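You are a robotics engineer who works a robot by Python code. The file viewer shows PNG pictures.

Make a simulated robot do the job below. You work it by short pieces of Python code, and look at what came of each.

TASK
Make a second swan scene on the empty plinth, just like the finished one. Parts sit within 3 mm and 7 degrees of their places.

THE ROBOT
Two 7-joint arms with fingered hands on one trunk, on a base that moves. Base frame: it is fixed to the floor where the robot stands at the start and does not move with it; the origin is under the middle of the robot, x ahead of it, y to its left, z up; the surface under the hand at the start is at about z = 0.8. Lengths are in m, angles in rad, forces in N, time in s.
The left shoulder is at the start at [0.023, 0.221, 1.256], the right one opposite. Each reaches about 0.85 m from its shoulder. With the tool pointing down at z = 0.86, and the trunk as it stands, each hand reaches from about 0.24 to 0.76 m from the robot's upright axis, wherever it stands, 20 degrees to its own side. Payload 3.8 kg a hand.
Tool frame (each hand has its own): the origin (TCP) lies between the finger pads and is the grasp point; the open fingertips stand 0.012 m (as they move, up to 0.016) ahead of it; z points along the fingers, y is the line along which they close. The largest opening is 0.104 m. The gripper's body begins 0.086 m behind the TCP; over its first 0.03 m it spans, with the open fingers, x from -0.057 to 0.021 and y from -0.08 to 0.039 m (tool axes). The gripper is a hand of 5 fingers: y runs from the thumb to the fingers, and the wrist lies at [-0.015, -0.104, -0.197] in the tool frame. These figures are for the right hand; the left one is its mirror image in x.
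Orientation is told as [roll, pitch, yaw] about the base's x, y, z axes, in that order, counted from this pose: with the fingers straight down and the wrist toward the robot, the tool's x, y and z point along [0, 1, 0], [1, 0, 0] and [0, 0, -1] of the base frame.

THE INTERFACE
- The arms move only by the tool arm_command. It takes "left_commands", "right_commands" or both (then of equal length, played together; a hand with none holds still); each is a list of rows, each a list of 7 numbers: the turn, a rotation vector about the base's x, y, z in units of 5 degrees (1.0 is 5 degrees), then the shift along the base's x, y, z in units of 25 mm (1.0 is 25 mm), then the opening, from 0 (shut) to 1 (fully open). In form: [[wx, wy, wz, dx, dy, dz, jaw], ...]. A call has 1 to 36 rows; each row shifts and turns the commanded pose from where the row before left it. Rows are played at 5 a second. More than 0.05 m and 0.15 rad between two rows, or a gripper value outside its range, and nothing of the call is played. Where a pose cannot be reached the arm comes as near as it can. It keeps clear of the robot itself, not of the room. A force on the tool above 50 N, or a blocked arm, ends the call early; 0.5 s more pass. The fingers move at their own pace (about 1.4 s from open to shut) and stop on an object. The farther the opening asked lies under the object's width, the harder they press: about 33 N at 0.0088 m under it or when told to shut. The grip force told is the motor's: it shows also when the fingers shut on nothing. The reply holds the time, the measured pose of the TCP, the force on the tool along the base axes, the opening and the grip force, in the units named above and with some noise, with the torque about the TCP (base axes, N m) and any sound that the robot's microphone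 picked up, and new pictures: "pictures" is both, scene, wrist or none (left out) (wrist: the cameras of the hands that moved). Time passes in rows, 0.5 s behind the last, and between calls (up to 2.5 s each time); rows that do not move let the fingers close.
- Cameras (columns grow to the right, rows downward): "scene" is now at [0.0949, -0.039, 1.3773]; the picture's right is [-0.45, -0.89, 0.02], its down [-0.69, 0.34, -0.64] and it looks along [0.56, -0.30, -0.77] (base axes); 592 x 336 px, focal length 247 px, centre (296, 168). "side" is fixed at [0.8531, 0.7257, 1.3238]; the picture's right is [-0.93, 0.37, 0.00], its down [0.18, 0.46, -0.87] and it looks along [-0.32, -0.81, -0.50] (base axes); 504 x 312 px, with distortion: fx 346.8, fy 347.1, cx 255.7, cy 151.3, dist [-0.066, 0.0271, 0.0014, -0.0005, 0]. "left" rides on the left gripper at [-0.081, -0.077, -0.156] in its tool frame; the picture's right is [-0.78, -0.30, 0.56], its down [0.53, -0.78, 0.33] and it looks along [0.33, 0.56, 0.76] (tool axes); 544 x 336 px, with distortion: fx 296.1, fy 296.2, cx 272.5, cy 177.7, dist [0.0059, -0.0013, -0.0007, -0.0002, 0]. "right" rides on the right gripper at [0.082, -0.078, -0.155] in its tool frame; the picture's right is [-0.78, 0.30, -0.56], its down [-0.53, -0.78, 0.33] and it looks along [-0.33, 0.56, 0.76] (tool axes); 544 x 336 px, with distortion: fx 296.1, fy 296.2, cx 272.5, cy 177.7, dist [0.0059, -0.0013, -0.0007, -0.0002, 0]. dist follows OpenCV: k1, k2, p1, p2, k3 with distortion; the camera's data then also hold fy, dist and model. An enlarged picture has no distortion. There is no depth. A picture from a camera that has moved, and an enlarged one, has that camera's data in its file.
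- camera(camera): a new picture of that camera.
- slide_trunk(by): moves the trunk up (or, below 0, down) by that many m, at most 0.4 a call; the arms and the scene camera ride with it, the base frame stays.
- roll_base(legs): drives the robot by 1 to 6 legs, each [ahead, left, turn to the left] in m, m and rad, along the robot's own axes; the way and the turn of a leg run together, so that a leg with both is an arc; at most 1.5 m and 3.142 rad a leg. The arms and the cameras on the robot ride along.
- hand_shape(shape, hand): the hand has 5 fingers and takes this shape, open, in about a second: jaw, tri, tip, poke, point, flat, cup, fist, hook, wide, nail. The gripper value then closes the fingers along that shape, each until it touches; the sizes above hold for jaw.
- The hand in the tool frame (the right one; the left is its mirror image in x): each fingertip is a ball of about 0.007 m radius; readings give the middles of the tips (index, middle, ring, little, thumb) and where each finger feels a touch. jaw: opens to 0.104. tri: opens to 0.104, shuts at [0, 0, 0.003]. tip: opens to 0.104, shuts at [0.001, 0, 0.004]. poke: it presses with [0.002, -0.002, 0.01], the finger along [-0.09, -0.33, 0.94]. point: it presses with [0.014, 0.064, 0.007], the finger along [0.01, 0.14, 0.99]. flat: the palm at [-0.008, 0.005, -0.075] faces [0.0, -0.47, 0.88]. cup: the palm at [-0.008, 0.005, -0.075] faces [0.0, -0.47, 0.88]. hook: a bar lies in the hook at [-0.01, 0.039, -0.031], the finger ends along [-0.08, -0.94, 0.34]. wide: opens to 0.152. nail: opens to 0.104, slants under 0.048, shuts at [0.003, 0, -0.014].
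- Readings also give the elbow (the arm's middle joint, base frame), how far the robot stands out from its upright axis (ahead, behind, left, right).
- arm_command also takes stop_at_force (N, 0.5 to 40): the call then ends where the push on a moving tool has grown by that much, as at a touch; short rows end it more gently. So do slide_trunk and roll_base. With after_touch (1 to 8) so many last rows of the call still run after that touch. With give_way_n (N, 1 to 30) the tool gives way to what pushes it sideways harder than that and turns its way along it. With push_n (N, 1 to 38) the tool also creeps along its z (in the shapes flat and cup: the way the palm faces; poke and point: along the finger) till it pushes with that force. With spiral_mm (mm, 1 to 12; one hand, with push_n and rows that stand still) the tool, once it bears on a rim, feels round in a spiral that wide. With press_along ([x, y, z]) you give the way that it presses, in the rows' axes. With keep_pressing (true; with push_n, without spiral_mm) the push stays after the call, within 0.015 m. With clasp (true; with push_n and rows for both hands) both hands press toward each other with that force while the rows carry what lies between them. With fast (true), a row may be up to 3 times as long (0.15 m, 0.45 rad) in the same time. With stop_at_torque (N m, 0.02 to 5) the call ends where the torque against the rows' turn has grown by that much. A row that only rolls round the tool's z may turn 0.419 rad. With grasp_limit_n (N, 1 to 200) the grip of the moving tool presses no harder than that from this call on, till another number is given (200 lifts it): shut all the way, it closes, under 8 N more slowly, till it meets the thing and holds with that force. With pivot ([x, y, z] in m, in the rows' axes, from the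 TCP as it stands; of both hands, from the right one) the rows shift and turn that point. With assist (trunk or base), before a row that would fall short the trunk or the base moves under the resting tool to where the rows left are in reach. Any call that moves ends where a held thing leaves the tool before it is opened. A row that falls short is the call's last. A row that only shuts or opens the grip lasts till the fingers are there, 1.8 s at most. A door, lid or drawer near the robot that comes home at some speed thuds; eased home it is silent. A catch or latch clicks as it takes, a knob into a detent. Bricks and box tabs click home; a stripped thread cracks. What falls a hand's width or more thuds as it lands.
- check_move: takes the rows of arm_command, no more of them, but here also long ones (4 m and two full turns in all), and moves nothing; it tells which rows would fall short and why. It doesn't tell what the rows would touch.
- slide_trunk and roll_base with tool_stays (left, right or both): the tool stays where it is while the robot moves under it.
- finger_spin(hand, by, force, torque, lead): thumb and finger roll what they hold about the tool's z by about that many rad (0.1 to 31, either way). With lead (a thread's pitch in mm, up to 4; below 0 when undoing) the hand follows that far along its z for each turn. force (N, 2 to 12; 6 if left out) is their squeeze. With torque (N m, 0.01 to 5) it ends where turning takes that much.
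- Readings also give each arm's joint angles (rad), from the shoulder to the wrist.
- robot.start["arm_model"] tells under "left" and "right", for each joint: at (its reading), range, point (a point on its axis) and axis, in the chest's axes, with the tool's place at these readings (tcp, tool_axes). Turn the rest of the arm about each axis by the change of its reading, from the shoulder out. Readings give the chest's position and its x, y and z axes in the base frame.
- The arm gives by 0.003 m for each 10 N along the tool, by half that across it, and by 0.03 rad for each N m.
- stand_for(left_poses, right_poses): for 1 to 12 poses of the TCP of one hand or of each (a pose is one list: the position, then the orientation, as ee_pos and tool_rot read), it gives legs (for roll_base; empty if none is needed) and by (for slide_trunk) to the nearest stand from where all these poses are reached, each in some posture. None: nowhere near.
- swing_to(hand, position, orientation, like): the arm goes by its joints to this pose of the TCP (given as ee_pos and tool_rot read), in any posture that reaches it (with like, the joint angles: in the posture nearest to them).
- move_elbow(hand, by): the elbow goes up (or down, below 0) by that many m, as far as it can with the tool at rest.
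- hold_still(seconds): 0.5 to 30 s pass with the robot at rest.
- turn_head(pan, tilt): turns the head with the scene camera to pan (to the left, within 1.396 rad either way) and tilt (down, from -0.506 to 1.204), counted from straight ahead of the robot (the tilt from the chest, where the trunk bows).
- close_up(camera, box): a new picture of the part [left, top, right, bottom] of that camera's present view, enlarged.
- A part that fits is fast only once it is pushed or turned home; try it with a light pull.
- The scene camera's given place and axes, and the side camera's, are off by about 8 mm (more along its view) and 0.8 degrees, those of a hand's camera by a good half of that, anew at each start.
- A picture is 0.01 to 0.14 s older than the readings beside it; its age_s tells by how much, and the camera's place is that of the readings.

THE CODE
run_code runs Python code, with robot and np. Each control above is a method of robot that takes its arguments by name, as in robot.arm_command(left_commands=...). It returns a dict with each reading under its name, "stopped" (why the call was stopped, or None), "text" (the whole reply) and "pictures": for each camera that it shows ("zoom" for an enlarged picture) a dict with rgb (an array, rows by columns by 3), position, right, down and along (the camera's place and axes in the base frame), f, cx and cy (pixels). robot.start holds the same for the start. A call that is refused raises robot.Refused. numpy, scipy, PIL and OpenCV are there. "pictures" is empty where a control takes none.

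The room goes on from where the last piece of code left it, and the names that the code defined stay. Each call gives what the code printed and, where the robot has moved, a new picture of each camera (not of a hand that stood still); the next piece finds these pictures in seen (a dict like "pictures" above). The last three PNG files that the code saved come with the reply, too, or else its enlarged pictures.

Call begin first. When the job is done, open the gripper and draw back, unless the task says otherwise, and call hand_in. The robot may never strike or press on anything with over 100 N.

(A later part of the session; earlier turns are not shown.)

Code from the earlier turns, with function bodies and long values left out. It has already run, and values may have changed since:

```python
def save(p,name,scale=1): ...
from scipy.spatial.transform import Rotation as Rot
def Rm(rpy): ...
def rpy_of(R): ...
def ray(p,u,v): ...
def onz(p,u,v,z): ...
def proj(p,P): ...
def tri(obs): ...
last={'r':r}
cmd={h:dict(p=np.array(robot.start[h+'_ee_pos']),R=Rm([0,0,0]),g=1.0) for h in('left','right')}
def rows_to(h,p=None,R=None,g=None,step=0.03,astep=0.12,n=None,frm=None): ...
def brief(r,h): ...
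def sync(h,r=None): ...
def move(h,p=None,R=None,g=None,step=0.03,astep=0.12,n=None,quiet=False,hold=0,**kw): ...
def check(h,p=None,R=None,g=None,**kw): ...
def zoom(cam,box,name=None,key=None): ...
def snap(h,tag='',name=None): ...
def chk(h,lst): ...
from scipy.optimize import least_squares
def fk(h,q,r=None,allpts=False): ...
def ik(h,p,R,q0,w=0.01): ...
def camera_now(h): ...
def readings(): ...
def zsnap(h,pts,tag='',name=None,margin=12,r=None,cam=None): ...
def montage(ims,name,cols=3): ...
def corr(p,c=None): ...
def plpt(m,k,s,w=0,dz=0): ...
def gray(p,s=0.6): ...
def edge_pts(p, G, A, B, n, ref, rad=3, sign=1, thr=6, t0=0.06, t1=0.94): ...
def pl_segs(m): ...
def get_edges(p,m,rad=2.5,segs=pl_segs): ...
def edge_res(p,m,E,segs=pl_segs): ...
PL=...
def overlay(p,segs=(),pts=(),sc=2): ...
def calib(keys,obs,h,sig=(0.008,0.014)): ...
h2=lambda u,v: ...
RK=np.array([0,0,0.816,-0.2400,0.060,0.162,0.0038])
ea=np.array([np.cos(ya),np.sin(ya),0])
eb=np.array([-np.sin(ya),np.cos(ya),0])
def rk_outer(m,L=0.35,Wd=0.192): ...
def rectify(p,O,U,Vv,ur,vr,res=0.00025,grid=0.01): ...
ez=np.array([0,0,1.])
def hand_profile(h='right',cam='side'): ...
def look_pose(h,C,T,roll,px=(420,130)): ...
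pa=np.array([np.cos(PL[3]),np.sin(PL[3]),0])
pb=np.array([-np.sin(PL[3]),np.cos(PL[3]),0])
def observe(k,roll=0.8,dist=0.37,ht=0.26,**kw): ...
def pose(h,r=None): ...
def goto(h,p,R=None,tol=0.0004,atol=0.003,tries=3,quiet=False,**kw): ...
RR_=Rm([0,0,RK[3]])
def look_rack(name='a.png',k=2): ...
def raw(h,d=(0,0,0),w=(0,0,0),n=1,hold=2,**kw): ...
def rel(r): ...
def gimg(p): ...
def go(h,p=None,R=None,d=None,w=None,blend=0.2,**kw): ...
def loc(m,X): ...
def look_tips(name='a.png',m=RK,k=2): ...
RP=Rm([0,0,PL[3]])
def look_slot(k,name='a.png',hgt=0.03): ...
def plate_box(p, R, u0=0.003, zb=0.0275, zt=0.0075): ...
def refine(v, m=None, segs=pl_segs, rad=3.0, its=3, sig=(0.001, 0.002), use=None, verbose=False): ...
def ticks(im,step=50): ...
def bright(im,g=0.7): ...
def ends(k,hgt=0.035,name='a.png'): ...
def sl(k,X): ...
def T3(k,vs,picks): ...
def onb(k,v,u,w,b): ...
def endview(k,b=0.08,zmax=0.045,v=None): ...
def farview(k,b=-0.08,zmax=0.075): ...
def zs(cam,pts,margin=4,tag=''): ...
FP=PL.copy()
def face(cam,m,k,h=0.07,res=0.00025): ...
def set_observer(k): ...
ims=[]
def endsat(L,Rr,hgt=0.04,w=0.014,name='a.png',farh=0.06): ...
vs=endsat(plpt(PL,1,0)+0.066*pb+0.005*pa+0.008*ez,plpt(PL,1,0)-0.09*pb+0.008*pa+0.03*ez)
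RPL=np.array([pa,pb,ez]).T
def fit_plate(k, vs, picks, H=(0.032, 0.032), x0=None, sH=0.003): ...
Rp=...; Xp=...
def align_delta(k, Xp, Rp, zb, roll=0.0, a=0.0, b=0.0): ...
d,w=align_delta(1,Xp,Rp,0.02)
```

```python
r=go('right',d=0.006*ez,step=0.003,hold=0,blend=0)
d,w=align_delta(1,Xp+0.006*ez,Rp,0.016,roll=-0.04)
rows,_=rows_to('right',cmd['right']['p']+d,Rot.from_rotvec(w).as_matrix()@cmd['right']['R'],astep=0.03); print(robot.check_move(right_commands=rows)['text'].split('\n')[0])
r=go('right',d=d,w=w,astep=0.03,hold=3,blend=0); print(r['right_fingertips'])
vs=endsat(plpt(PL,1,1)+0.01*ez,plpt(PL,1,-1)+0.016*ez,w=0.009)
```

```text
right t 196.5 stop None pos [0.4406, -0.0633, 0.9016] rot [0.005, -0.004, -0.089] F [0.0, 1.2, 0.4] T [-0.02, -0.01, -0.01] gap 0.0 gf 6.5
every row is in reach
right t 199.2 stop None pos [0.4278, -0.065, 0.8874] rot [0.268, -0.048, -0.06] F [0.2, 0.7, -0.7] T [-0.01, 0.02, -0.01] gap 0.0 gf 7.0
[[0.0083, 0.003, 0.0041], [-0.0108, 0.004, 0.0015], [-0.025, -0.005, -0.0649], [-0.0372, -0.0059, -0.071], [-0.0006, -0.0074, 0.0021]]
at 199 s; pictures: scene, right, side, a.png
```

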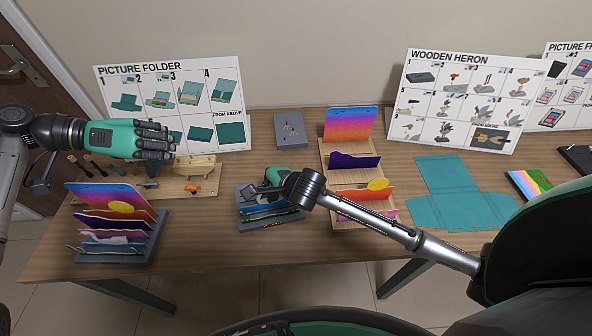

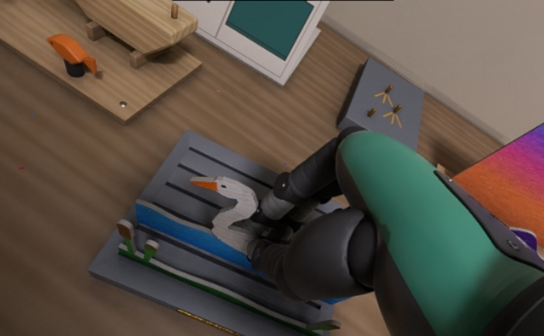

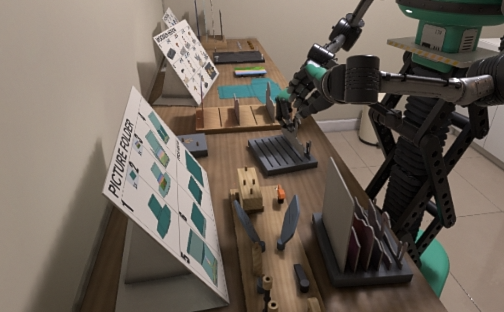

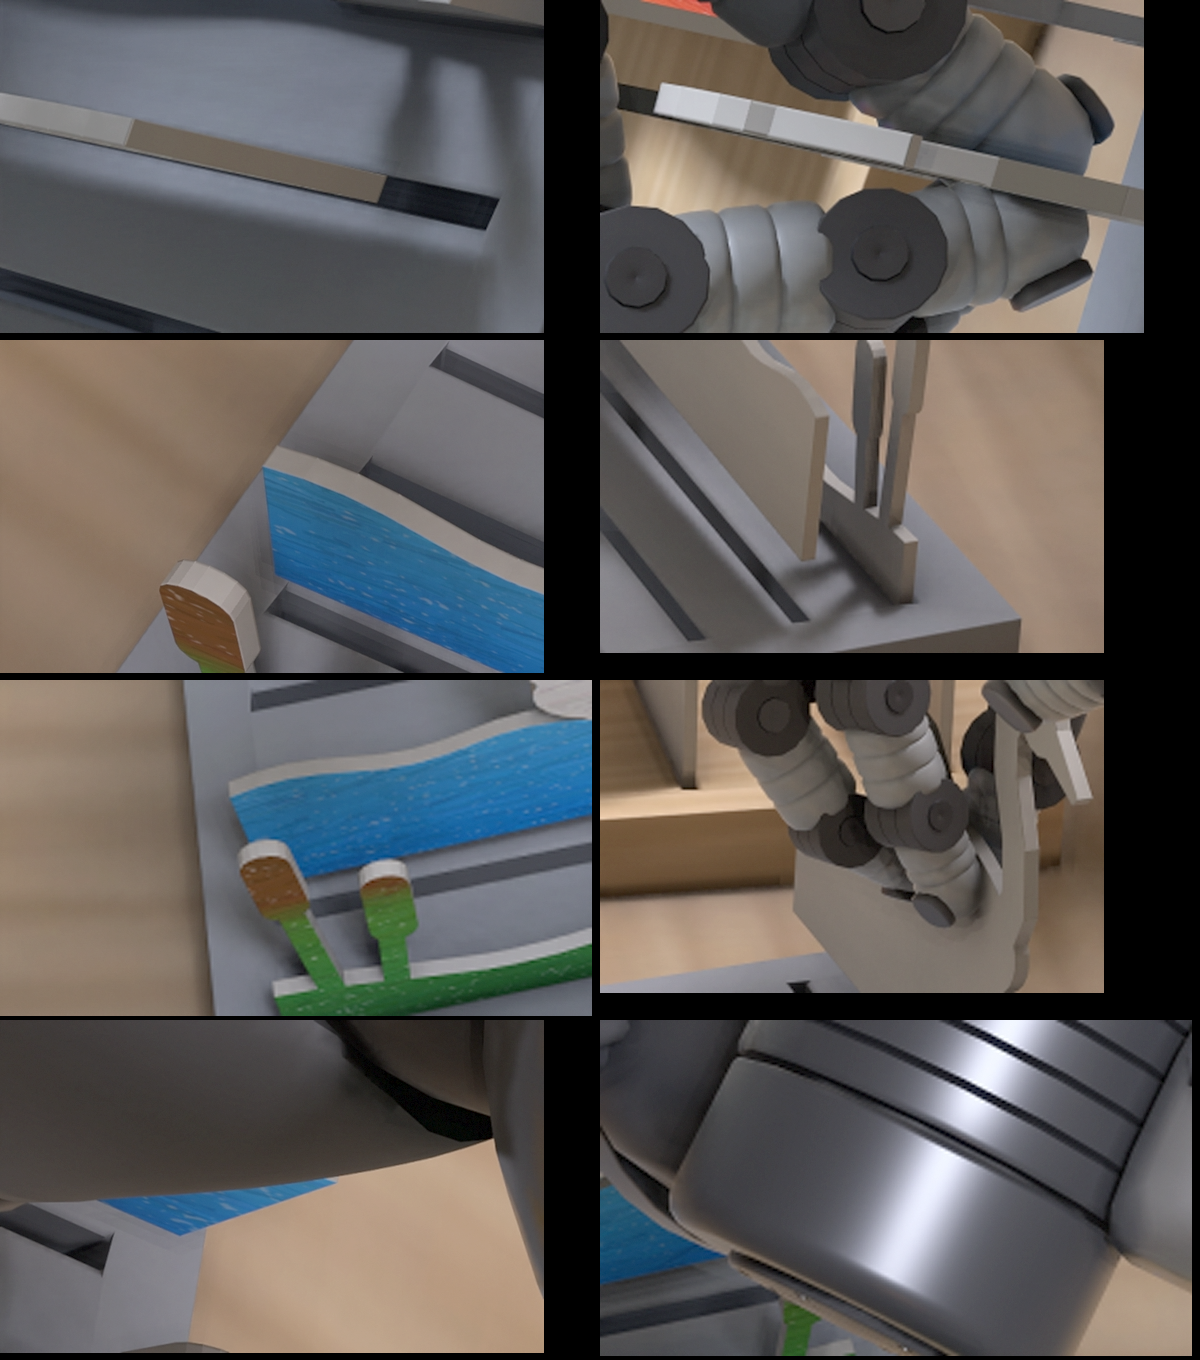

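```python
Xp,Rp=fit_plate(1,vs,[(0,'nbf',387,176),(0,'nbk',379,203),(0,'ntf',134,119),(0,'ntk',126,146),(2,'nbf',275,237),(2,'ntf',264,127),(3,'nbf',216,219),(3,'nbk',202,221),(3,'ntf',229,77),(4,'ntf',230,117),(5,'fbk',193,232),(6,'fbf',180,215),(6,'ftf',336,163)],H=(0.0316,0.03))
print(endview(1,zmax=0.05)[0])
d,w=align_delta(1,Xp,Rp,0.006,roll=-0.035); print(d*1000,w)
r=go('right',d=d,w=w,step=0.002,hold=3,blend=0)
print(endview(1,zmax=0.04)[0])
vs=endsat(plpt(PL,1,1),plpt(PL,1,-1),w=0.008,hgt=0.035,farh=0.03)
```

```text
bottom centre mm [-0.4  0.1 15.6] roll(a),lean(b),yaw deg [-1.86 -0.25 -0.  ] H [32.4 32.6] res [0.3 0.3 0.1 0.2 0.6 0.3 0.4 0.5 0.3 1.  0.4 0.5 0.4]
 near bottom [-0.4 80.  13. ]  far bottom [ -0.4 -79.9  18.2]
{'zb': np.float64(12.7), 'a': np.float64(-0.17), 'lean': np.float64(-0.5), 'n': 44}
[ 0.6033  0.0312 -9.5923] [-0.0022  0.0045 -0.    ]
right t 200.9 stop None pos [0.4277, -0.0653, 0.8781] rot [0.268, -0.038, -0.058] F [0.1, -0.8, -0.5] T [-0.01, -0.02, 0.01] gap 0.0 gf 7.4
{'zb': np.float64(3.2), 'a': np.float64(-1.39), 'lean': np.float64(-0.1), 'n': 44}
at 201 s; pictures: scene, right, side, a.png
```

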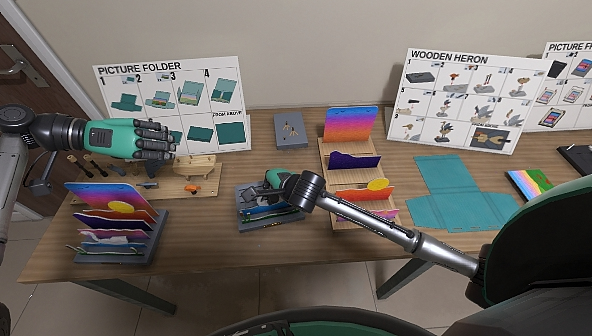

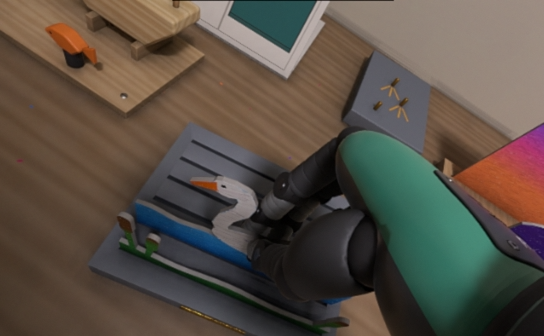

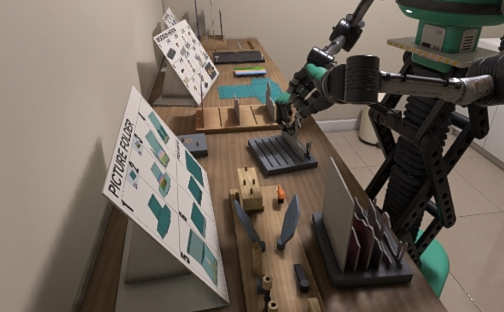

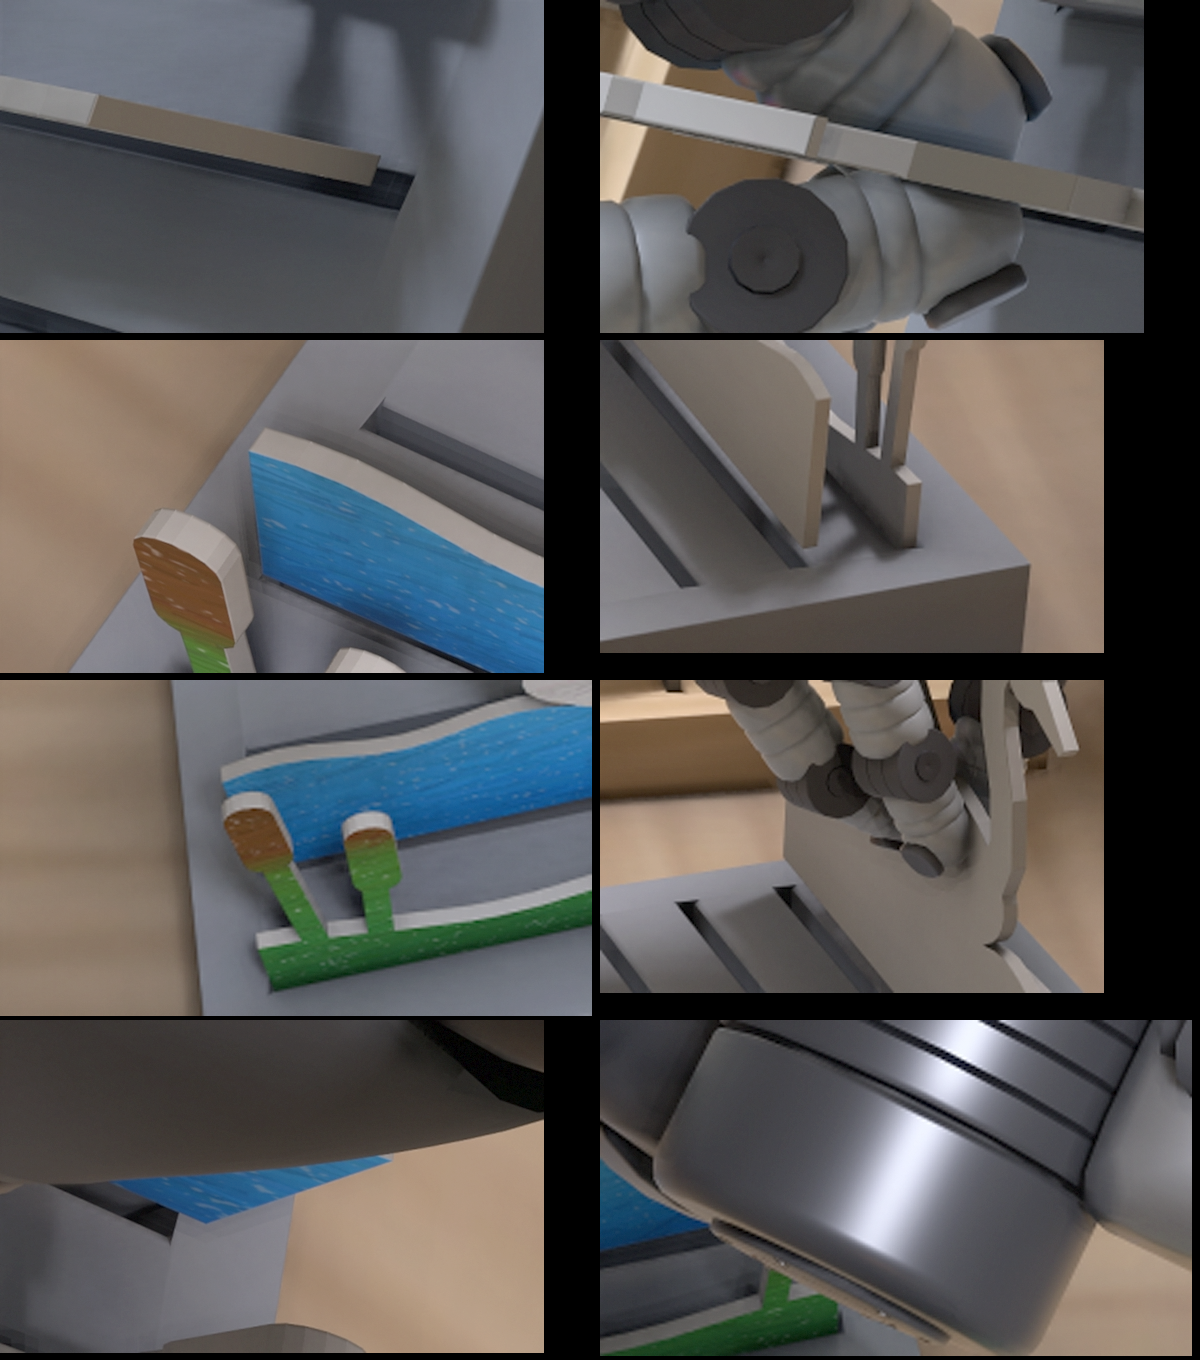

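```python
def servo_dip(k,depth=3.5,tol=0.45,n=7,zmax=0.04):
    ims=[]
    for i in range(n):
        e,o=endview(k,zmax=zmax); print(e); ims.append(o)
        if e is None: break
        if abs(e['a'])<tol:
            r=go('right',d=-(e['zb']+depth)*1e-3*ez,step=0.001,stop_at_force=2.0,blend=0)
            e,o=endview(k,zmax=zmax); print('dipped',e); ims.append(o); break
        r=go('right',d=-np.clip(e['a'],-2,2)*0.8e-3*pa,n=1,hold=2,blend=0,quiet=True)
    montage(ims,'b.png',len(ims))
servo_dip(1)
vs=endsat(plpt(PL,1,1),plpt(PL,1,-1),w=0.008,hgt=0.03,farh=0.03)
```

```text
{'zb': np.float64(3.2), 'a': np.float64(-1.38), 'lean': np.float64(-0.1), 'n': 44}
{'zb': np.float64(2.7), 'a': np.float64(-0.11), 'lean': np.float64(-0.3), 'n': 44}
right t 203.6 stop None pos [0.4283, -0.0634, 0.8724] rot [0.268, -0.038, -0.058] F [-0.4, -0.4, 0.3] T [0.01, 0.01, -0.02] gap 0.0 gf 7.1
dipped {'zb': np.float64(-1.3), 'a': np.float64(-0.19), 'lean': np.float64(-0.3), 'n': 44}
at 204 s; pictures: scene, right, side, b.png, a.png
```

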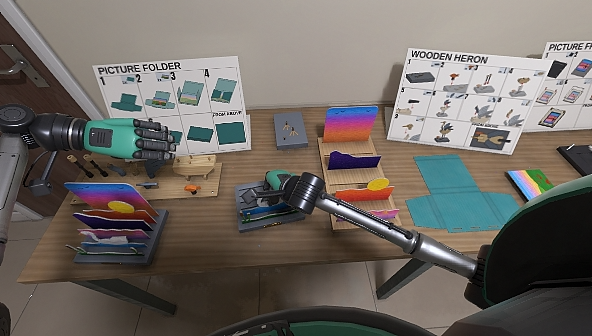

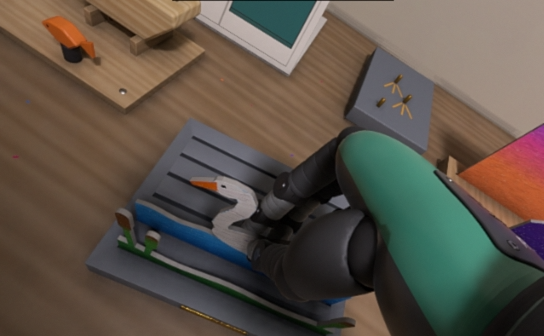

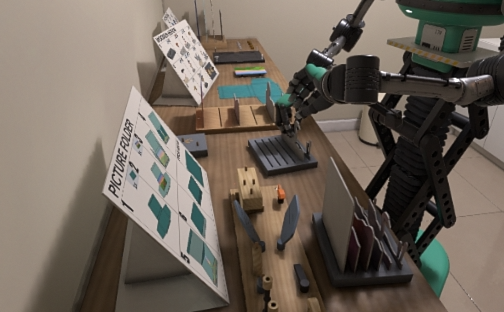

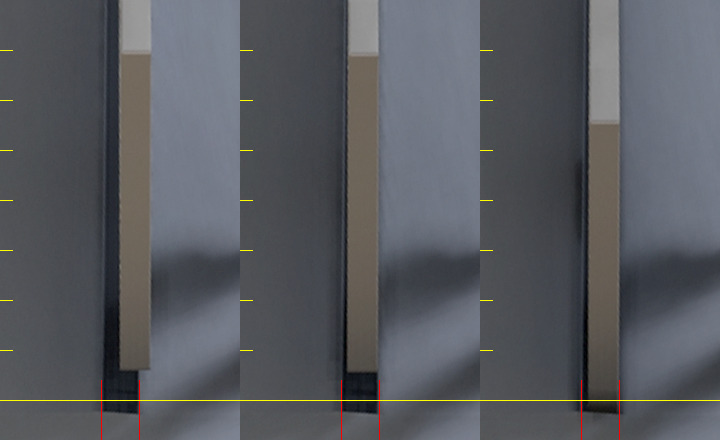

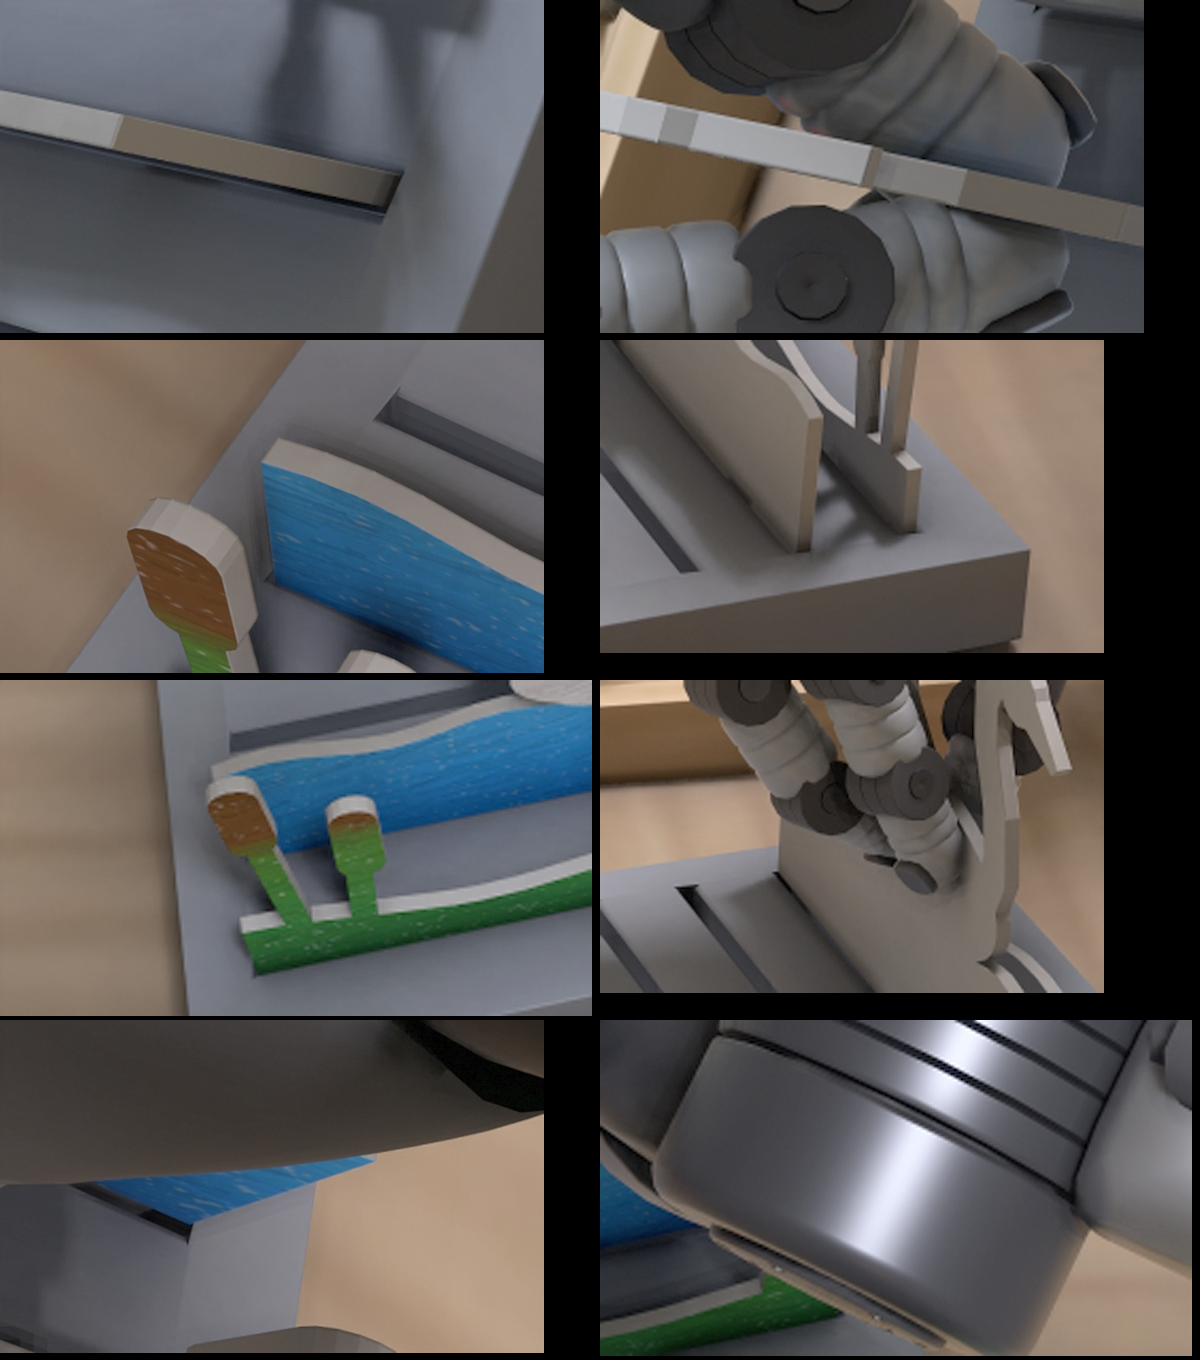

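```python
def rot_about(X,w,d=(0,0,0),**kw):
    p=cmd['right']['p']; dR=Rot.from_rotvec(w).as_matrix()
    return go('right',d=(X+dR@(p-X)-p)+np.array(d),w=w,blend=0,**kw)
r=rot_about(plpt(PL,1,0),0.033*pa,-0.0032*ez,n=4,stop_at_force=2.0)
if not r['stopped']: r=go('right',d=-0.012*ez,step=0.001,stop_at_force=2.5,blend=0)
print(sl(1,r['right_ee_pos']))
vs=endsat(plpt(PL,1,1),plpt(PL,1,-1),w=0.008,hgt=0.03,farh=0.03)
```

```text
right t 205.0 stop None pos [0.4283, -0.0655, 0.8684] rot [0.302, -0.042, -0.059] F [-0.2, -0.4, -0.4] T [0.0, 0.02, 0.0] gap 0.0 gf 7.1
right t 207.9 stop stopped in row 12 (right hand): the force on the tool changed by as much as was asked; the commanded pose now lies on the row's line, as far along as the tool got pos [0.4281, -0.0662, 0.859] rot [0.302, -0.042, -0.059] F [-0.3, 0.4, 1.9] T [0.01, -0.01, -0.01] gap 0.0 gf 7.1
[ 2.3212 -5.2542 40.8738]
at 208 s; pictures: scene, right, side, a.png
```

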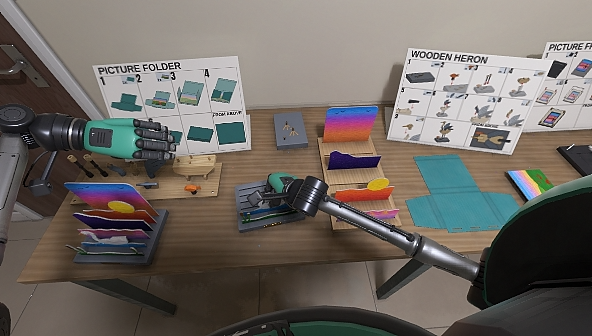

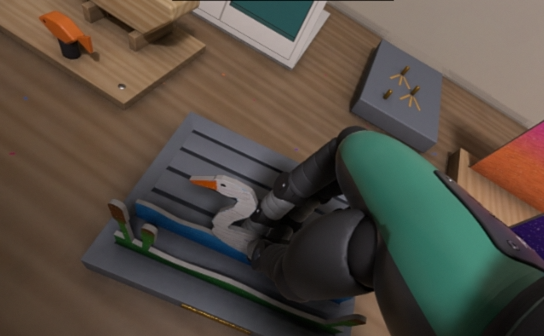

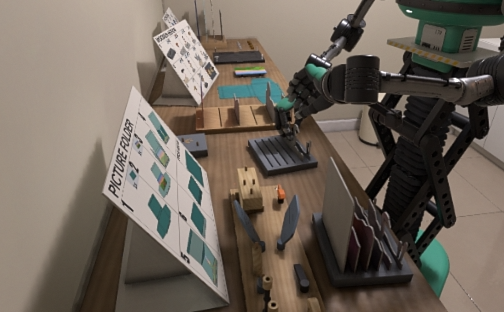

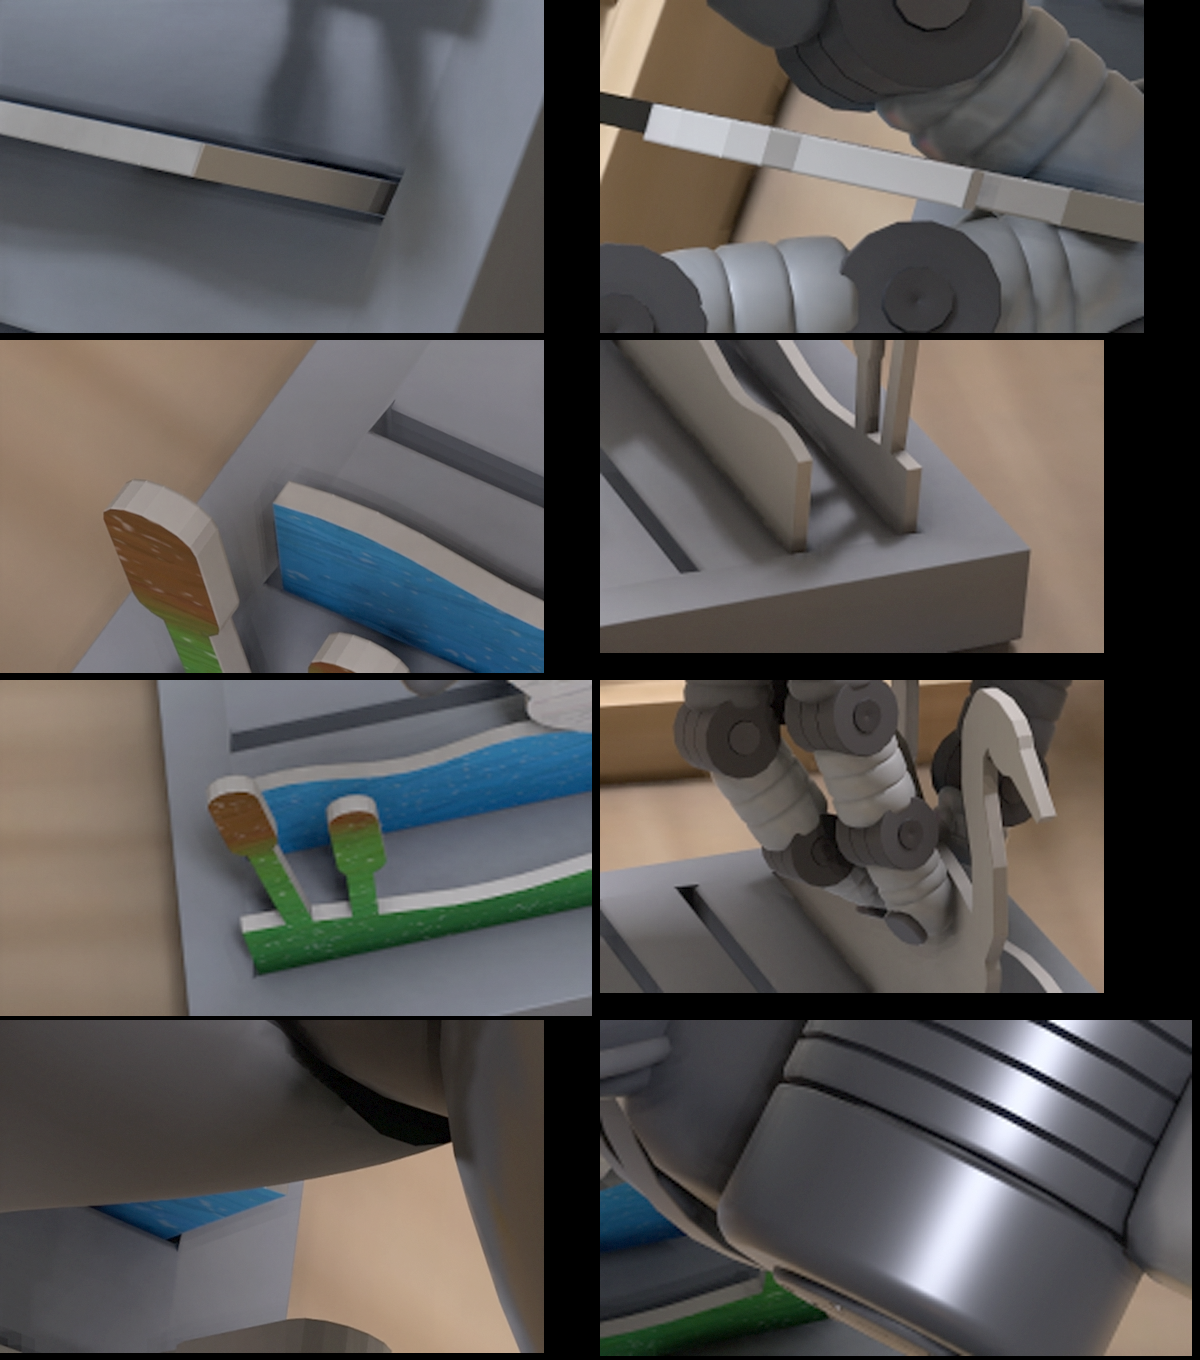

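```python
r=move('right',g=0.14,hold=5)
r=go('right',d=0.03*ez,step=0.005,stop_at_force=3)
r=go('right',d=0.075*ez,step=0.015)
r=go('right',[0.40,-0.2,1.0],RR_,step=0.02)
v=set_observer(2)
K=plpt(RK,0,0)
chk('right',[(K+0.17*ez,RR_),(K+0.042*ez,RR_)])
chk('right',[(K+0.14*ez,RR_),(K+0.042*ez,RR_)])
montage([face('scene',FP,1,0.1),face('scene',PL,1,0.1)],'a.png',2)
```

```text
right t 210.0 stop None pos [0.4282, -0.0664, 0.8595] rot [0.301, -0.042, -0.06] F [-0.6, -0.6, 2.7] T [-0.08, 0.0, 0.04] gap 0.0153 gf 0.1
right t 211.8 stop None pos [0.4273, -0.0655, 0.89] rot [0.301, -0.042, -0.058] F [0.1, -0.1, -0.1] T [0.0, -0.02, -0.01] gap 0.0153 gf 0.0
right t 213.3 stop None pos [0.4272, -0.0676, 0.9645] rot [0.301, -0.042, -0.059] F [1.0, -0.1, -0.5] T [0.01, 0.03, 0.02] gap 0.0153 gf 0.1
right t 215.4 stop None pos [0.4008, -0.2007, 0.9999] rot [0.002, -0.004, -0.237] F [0.1, 0.8, 0.1] T [0.01, -0.01, 0.02] gap 0.0153 gf 0.1
left t 216.5 stop None pos [0.5394, 0.1354, 1.0349] rot [0.685, -0.307, -2.239] F [-0.2, 0.4, 0.8] T [0.0, 0.02, 0.0] gap 0.0108 gf 0.1
refine [-0.8  0.7  0.6 -0.2 -0.8  0.1] 128 0.07
observer off plane [ -0.1 374.  260.6]
6 every row is in reach
5 every row is in reach
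at 217 s; pictures: scene, right, left, side, a.png
```

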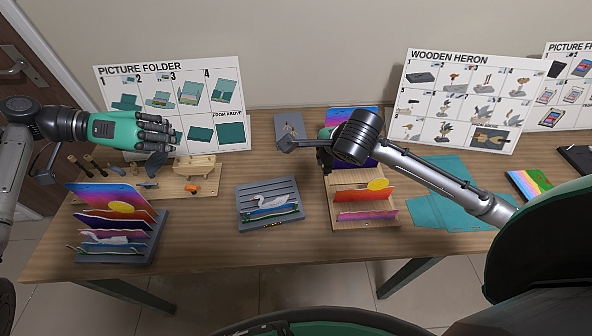

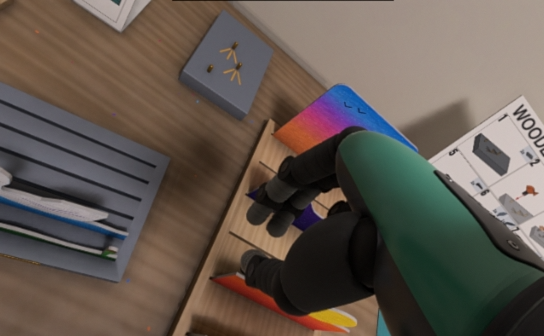

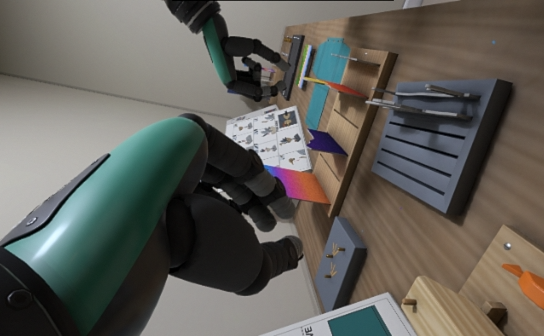

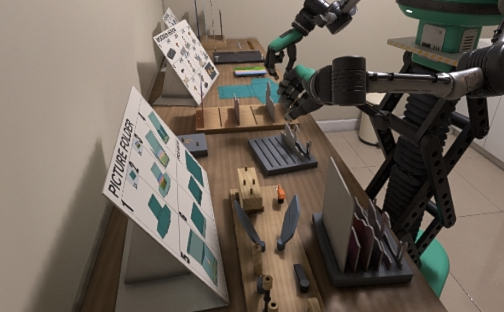

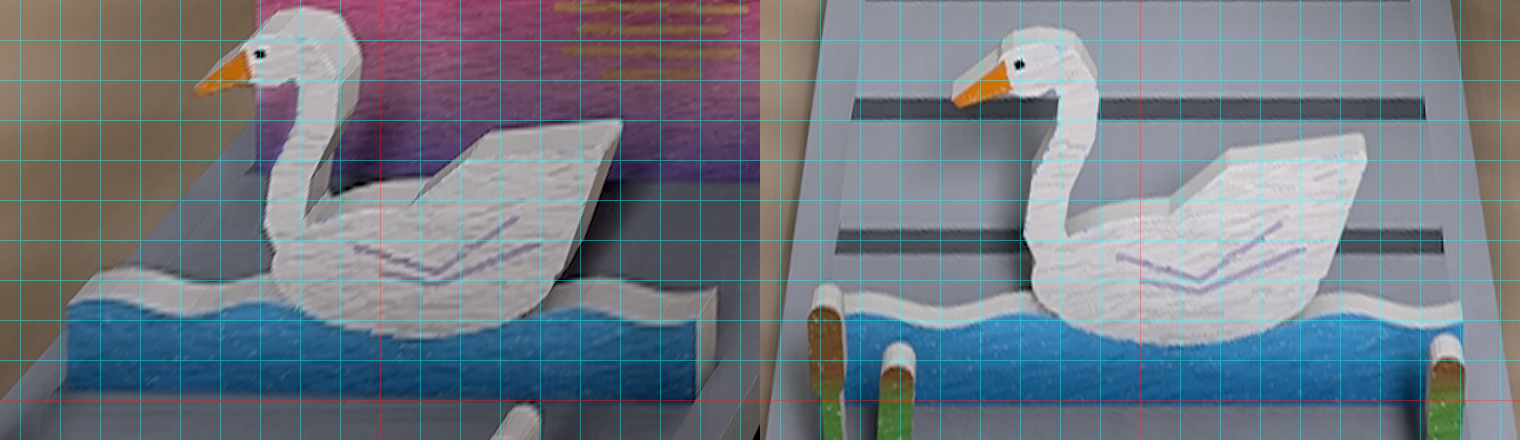

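```python
RKr=Rot.from_rotvec(0.17*ea).as_matrix()@RR_
K=plpt(RK,0,0)-0.003*eb
chk('right',[(K+0.15*ez,RKr),(K+0.047*ez,RKr)])
r=go('right',K+0.16*ez+0.0*ea,RKr,step=0.02)
r=go('right',K+0.075*ez,RKr,step=0.008,stop_at_force=2.5)
r=go('right',K+0.047*ez,RKr,step=0.003,stop_at_force=2.5); print(loc(RK,r['right_ee_pos'])+[0.15,0,0],r['right_joint angles'])
look_tips();
```

```text
6 every row is in reach
right t 218.6 stop None pos [0.32, -0.3104, 0.9754] rot [0.162, 0.001, -0.238] F [-0.6, 0.2, -0.3] T [0.02, 0.05, 0.0] gap 0.0153 gf 0.1
right t 222.6 stop None pos [0.3199, -0.3108, 0.8913] rot [0.162, 0.001, -0.238] F [-0.5, -0.2, 0.0] T [0.01, -0.01, 0.02] gap 0.0153 gf 0.1
right t 225.2 stop None pos [0.3207, -0.3112, 0.8638] rot [0.162, 0.001, -0.238] F [-0.1, 0.4, -0.1] T [0.01, 0.01, 0.02] gap 0.0153 gf 0.1
[ 0.0007 -0.0032  0.0478] [-0.667, 0.918, -0.012, 2.135, 0.243, -0.733, 1.007]
at 225 s; pictures: scene, right, side, a.png
```

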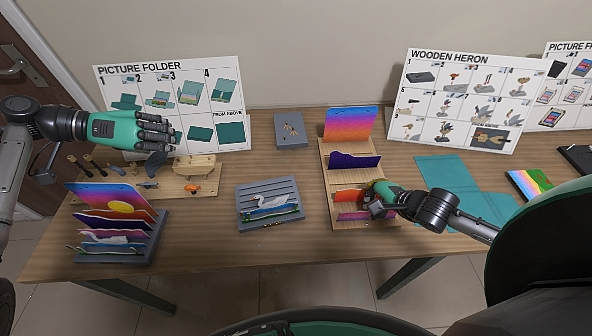

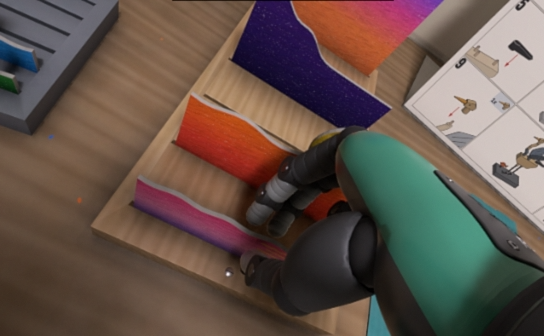

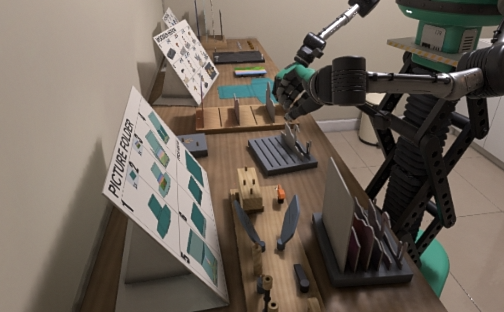

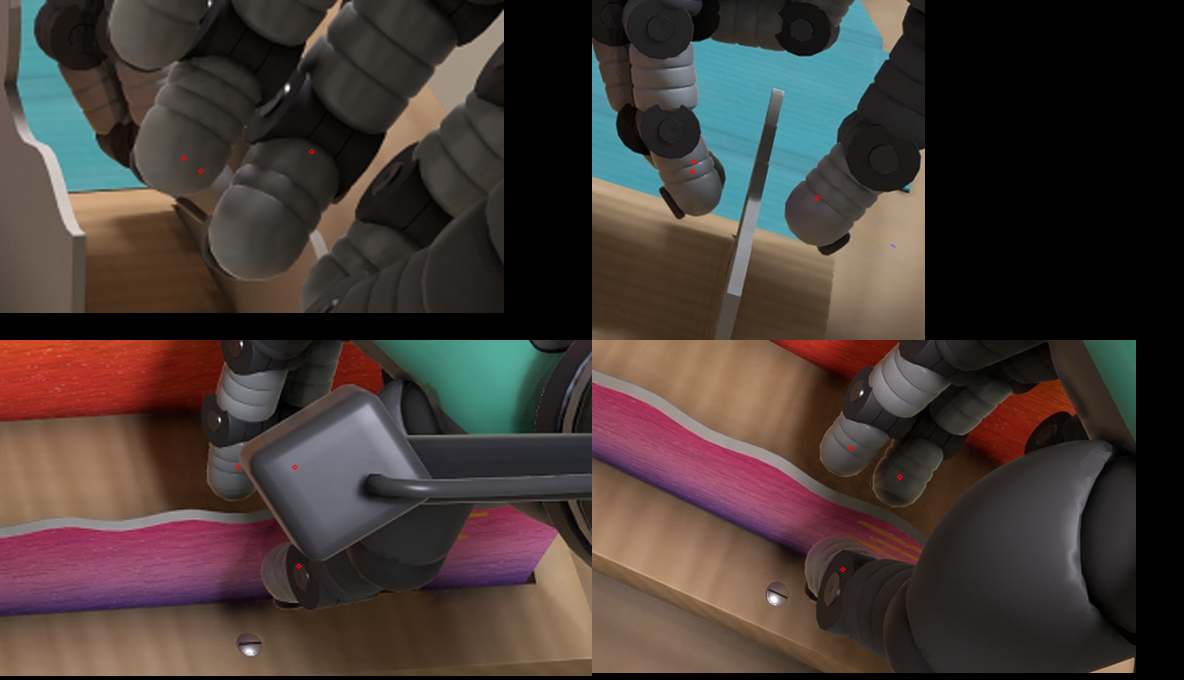

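```python
r=go('right',d=-0.0015*ez,blend=0)
BOX=[100,130,310,290]
r=move('right',g=0.0,hold=6,grasp_limit_n=7); print(r['right_fingertips'],r.get('right_touch'))
ims=[zoom('right',BOX)['rgb']]
for dz in(0.008,0.012,0.006):
    r=go('right',d=dz*ez,step=0.002); ims.append(zoom('right',BOX)['rgb']); print(np.array(r['right_fingertips'])[[0,1,4]].ravel()*1000)
montage([bright(i) for i in ims],'a.png',2)
```

```text
right t 225.9 stop None pos [0.3208, -0.311, 0.8623] rot [0.162, 0.001, -0.238] F [-0.2, -0.1, -0.1] T [0.02, -0.01, -0.04] gap 0.0153 gf 0.1
right t 228.3 stop None pos [0.3208, -0.3111, 0.8625] rot [0.162, 0.001, -0.238] F [0.4, -0.5, 0.2] T [0.03, -0.01, 0.0] gap 0.0 gf 6.8
[[0.0087, 0.004, 0.0042], [-0.0083, 0.0045, 0.0039], [-0.024, -0.0061, -0.0643], [-0.0359, -0.0063, -0.0703], [-0.0007, -0.0095, 0.0029]] [[0.008, -0.0002, 0.0052], [-0.0091, -0.0003, 0.0043], None, None, [0.0007, -0.0033, 0.0029]]
right t 229.6 stop None pos [0.3202, -0.312, 0.8712] rot [0.162, 0.0, -0.238] F [0.1, 0.0, 0.3] T [-0.01, -0.01, -0.05] gap 0.0 gf 7.3
[ 9.9  4.9  5.2 -8.3  4.5  3.9 -0.7 -9.5  2.9]
right t 231.3 stop None pos [0.3205, -0.3097, 0.8826] rot [0.162, 0.001, -0.238] F [-0.1, -0.7, -0.7] T [-0.03, -0.02, -0.02] gap 0.0 gf 6.9
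[ 9.7  3.8  5.  -8.3  4.5  3.9 -0.7 -9.5  2.9]
right t 232.4 stop None pos [0.3208, -0.3114, 0.8882] rot [0.162, 0.001, -0.238] F [-0.2, -0.4, 0.2] T [0.0, 0.01, 0.0] gap 0.0 gf 7.5
[ 7.5  4.6  4.3 -8.3  4.5  3.9 -0.7 -9.5  2.9]
at 232 s; pictures: scene, right, side, a.png
```

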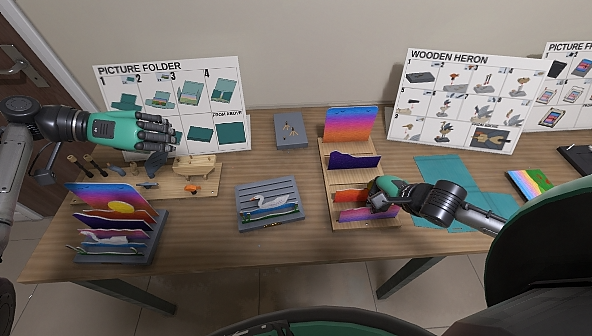

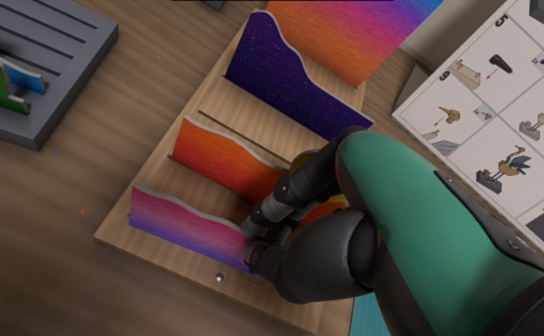

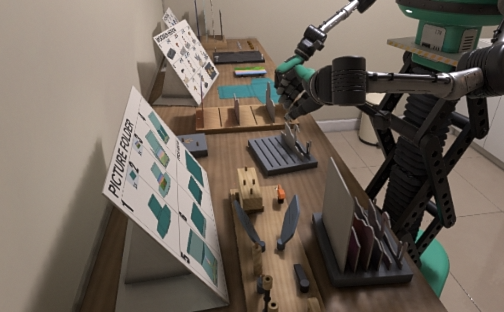

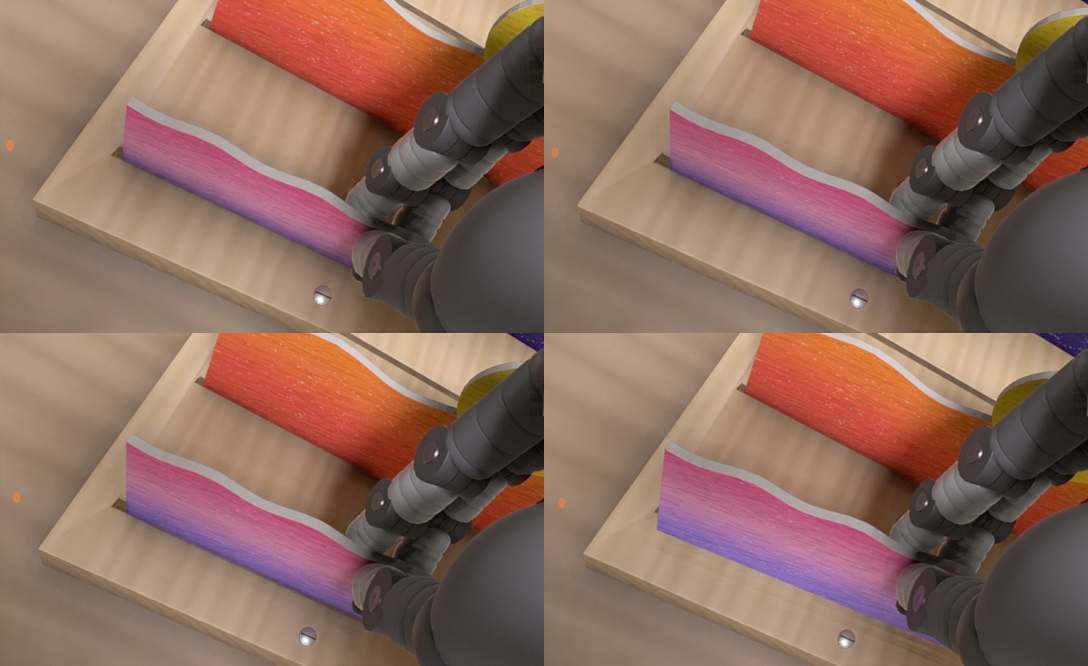

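```python
RPr=Rot.from_rotvec(0.17*pa).as_matrix()@RP
r=go('right',d=0.09*ez+0.005*ea,step=0.012)
r=go('right',[0.40,-0.2,1.01],RPr,step=0.015,hold=0)
T2=plpt(PL,2,0)-0.003*pb
r=go('right',T2+0.025*pa+0.19*ez,RPr,step=0.015)
r=go('right',T2+0.025*pa+(0.064+0.022)*ez,RPr,step=0.01,hold=4); print(sl(2,r['right_ee_pos']),np.array(r['right_fingertips'])[[0,1,4]].ravel()*1000)
vs=endsat(plpt(PL,2,1)+0.02*pa+0.018*ez,plpt(PL,2,-1)+0.025*pa+0.018*ez,w=0.014,hgt=0.07,farh=0.07)
```

```text
right t 234.5 stop None pos [0.326, -0.3119, 0.9764] rot [0.162, 0.001, -0.236] F [-0.2, 0.6, -0.7] T [0.0, -0.01, 0.0] gap 0.0 gf 7.1
right t 237.1 stop None pos [0.3997, -0.1979, 1.0104] rot [0.165, -0.001, -0.08] F [-0.9, -0.4, -0.7] T [-0.01, -0.01, -0.01] gap 0.0 gf 7.5
right t 239.7 stop None pos [0.4738, -0.0672, 1.0069] rot [0.165, -0.001, -0.081] F [0.1, -0.7, 0.5] T [0.01, -0.05, 0.02] gap 0.0 gf 6.4
right t 242.8 stop None pos [0.4723, -0.0668, 0.9038] rot [0.165, -0.001, -0.081] F [-0.3, -0.1, -0.1] T [0.0, -0.03, 0.01] gap 0.0 gf 7.2
[24.3725 -2.382  85.6738] [ 8.8  3.4  5.4 -8.6  5.8  4.1 -0.7 -9.5  2.9]
at 243 s; pictures: scene, right, side, a.png
```

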